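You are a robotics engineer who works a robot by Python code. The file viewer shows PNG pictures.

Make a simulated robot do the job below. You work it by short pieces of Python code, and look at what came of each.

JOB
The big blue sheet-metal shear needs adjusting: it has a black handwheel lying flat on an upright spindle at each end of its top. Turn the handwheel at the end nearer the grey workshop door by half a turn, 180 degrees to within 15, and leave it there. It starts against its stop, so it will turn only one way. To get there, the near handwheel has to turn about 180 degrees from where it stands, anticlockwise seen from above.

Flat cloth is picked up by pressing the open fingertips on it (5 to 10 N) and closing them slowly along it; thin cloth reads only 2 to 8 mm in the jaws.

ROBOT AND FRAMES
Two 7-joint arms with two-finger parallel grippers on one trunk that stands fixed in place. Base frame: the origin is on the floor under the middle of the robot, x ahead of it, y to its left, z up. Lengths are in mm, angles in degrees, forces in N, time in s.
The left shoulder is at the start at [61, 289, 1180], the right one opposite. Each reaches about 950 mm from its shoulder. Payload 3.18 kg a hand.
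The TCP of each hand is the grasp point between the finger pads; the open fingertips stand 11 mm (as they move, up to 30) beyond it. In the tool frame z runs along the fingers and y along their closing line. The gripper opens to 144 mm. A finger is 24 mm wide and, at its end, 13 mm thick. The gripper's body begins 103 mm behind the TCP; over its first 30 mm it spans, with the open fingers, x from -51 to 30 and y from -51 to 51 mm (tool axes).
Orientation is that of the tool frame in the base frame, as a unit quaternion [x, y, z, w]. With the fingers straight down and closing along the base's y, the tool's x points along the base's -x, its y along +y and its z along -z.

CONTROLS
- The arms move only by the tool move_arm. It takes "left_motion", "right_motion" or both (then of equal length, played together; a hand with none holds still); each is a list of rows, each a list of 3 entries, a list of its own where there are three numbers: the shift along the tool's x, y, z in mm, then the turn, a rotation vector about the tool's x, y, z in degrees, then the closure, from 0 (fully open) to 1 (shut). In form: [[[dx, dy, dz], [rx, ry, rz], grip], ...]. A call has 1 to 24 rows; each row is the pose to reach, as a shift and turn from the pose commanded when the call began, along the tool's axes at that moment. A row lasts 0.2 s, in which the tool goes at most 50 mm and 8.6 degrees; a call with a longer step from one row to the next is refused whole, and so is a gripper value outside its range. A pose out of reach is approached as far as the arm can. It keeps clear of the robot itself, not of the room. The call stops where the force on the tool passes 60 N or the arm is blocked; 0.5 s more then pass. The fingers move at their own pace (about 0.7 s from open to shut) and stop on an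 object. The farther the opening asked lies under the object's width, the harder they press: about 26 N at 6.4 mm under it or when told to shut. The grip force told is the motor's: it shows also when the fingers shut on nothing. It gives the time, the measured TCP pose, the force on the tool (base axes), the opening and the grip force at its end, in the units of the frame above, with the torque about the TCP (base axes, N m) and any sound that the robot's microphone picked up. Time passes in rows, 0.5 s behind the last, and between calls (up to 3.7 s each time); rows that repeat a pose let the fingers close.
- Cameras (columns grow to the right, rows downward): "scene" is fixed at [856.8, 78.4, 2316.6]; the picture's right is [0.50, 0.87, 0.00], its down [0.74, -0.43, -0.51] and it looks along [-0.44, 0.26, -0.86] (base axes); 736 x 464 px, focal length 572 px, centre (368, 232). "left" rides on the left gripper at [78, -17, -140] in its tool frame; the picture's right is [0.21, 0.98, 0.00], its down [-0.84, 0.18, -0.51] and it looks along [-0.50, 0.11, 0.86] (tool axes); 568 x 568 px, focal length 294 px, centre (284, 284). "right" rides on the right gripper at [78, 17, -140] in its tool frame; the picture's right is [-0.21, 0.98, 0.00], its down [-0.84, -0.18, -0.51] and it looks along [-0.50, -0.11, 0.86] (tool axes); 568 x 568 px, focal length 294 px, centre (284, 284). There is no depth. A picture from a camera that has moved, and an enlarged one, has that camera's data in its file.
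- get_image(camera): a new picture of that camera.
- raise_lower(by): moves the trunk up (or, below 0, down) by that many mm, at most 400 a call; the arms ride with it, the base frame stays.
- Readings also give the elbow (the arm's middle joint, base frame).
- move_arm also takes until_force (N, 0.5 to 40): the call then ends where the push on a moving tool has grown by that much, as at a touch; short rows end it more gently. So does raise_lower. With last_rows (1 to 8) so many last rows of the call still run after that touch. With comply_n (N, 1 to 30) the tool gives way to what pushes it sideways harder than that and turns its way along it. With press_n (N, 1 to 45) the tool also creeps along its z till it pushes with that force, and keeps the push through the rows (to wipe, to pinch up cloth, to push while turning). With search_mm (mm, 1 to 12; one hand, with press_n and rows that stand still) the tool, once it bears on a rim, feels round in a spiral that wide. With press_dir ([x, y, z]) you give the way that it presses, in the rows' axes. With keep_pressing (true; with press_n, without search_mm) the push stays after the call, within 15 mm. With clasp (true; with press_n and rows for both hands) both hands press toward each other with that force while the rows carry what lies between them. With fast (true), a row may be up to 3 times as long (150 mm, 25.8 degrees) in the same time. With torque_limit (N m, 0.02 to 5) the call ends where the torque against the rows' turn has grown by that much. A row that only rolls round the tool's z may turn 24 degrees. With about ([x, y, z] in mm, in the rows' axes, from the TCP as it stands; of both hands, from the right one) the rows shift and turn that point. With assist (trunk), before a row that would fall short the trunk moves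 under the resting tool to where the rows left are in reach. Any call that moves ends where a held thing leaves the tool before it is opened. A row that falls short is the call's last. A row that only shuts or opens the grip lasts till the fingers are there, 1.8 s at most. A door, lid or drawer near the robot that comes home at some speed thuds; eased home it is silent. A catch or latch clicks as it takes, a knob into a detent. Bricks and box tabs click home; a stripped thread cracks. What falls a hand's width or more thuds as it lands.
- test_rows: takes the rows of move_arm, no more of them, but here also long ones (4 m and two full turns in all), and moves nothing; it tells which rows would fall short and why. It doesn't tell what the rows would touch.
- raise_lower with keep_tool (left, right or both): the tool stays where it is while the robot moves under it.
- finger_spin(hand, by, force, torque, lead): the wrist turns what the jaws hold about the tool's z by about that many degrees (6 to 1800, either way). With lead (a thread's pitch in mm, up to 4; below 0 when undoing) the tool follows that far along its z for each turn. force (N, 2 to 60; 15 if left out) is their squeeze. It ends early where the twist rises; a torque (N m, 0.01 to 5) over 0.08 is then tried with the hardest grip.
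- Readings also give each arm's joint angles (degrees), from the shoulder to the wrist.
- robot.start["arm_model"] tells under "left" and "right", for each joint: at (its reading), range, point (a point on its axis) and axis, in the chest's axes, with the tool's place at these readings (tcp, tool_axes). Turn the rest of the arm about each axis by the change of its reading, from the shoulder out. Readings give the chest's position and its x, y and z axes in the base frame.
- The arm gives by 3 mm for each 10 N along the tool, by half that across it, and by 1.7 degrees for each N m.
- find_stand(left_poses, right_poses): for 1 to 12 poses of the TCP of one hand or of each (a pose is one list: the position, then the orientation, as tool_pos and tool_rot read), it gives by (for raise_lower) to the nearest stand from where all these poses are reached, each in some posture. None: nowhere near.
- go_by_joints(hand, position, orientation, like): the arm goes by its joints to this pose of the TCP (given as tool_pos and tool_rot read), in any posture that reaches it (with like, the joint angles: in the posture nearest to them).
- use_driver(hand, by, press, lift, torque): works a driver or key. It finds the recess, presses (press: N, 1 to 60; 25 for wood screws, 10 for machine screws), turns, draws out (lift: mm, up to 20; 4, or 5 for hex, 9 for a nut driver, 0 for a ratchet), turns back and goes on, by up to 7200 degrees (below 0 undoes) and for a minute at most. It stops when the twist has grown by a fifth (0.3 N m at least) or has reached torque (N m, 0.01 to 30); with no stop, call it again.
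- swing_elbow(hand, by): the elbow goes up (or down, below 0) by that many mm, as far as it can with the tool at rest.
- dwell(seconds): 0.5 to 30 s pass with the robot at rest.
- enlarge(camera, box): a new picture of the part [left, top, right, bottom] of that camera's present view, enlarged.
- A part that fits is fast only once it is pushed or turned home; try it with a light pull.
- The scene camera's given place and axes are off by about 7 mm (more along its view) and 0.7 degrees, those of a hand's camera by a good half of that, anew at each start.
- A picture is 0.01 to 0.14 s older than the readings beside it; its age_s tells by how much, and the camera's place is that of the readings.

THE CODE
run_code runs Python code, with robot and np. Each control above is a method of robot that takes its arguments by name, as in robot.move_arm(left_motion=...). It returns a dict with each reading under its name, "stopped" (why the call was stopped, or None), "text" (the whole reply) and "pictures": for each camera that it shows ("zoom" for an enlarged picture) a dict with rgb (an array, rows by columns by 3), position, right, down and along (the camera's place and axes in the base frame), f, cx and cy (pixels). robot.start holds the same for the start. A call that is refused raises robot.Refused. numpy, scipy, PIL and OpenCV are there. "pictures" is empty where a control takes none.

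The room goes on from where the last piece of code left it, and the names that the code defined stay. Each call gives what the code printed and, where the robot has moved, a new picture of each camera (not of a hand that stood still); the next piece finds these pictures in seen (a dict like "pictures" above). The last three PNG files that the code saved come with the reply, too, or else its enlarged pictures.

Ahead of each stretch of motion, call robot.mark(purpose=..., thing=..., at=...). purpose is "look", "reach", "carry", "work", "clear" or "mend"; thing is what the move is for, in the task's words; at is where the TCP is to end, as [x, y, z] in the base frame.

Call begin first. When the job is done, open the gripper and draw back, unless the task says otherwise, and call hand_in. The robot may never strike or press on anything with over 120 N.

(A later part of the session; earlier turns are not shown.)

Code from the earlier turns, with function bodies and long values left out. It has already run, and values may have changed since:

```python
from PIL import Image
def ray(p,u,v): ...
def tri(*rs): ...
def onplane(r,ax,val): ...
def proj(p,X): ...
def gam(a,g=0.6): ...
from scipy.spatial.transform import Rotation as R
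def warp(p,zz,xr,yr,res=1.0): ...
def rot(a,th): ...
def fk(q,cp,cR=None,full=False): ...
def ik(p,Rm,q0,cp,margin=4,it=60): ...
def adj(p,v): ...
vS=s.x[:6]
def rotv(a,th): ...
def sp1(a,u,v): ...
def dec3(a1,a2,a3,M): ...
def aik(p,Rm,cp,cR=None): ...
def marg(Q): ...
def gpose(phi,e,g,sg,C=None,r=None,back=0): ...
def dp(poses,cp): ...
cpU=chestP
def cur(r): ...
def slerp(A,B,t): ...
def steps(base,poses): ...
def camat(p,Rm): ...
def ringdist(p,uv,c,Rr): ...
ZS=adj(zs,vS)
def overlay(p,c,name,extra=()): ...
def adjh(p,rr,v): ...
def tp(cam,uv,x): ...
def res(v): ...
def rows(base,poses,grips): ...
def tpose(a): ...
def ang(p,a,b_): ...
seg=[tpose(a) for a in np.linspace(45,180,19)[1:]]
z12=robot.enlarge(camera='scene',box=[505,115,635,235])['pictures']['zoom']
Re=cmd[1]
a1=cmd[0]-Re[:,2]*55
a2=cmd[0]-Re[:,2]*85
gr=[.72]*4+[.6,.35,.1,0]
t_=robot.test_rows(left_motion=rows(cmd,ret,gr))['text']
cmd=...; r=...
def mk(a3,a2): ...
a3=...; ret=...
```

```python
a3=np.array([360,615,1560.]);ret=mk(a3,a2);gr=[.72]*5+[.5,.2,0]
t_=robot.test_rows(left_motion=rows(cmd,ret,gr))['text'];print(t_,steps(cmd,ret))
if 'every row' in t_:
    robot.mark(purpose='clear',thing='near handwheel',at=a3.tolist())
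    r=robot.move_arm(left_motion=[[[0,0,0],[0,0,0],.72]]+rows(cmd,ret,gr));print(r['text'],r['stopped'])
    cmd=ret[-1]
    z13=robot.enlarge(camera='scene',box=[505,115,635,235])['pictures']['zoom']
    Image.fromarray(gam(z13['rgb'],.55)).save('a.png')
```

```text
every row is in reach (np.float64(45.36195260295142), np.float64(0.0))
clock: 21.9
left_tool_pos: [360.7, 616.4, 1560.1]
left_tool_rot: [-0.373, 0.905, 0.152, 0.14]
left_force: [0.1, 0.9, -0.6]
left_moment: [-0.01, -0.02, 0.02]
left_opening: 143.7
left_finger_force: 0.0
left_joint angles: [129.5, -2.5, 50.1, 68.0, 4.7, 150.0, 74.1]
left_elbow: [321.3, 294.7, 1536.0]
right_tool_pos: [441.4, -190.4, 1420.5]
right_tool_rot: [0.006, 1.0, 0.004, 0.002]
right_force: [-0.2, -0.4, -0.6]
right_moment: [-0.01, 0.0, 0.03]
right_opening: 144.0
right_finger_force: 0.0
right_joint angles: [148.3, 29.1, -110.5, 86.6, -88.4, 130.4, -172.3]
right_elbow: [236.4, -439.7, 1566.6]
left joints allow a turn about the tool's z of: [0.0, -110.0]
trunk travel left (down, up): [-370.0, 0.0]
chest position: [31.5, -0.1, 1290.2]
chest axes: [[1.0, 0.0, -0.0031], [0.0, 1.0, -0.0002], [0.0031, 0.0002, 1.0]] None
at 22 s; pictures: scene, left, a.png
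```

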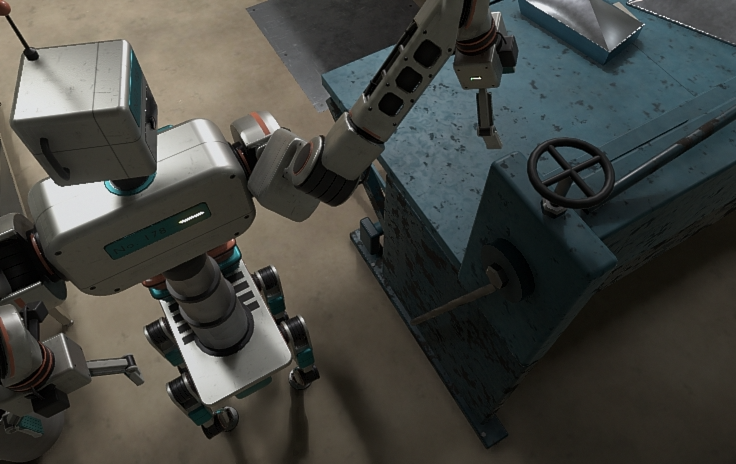

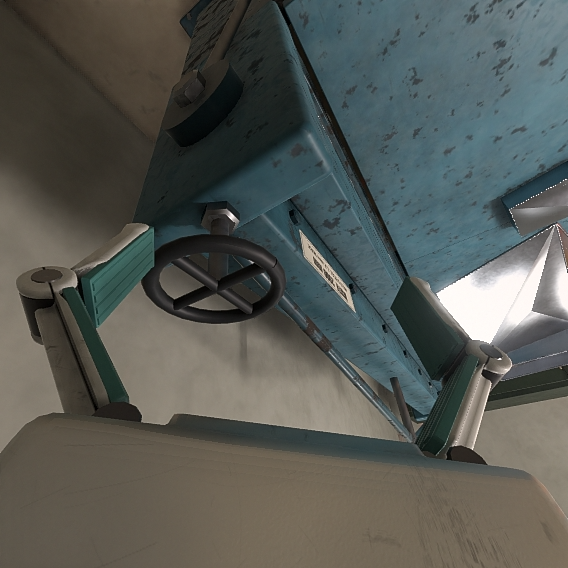

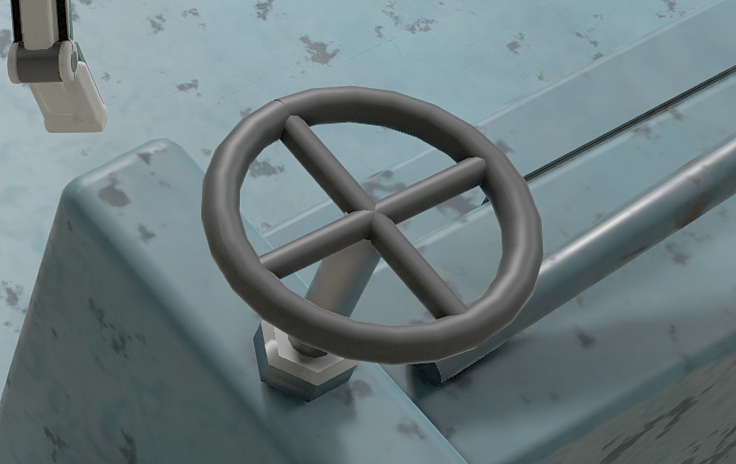

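```python
a0=ang(ZS,(285,125),(462,315));a1_=ang(adj(z13,vS),(457,314),(289,124));print(a0,a1_,(a1_-a0)%360)
```

```text
-0.23864098372639334 178.08928314928474 178.32792413301112
at 22 s; pictures: none, as the robot has not moved
```

Request:
hand_in()

```text
Handed in.
```

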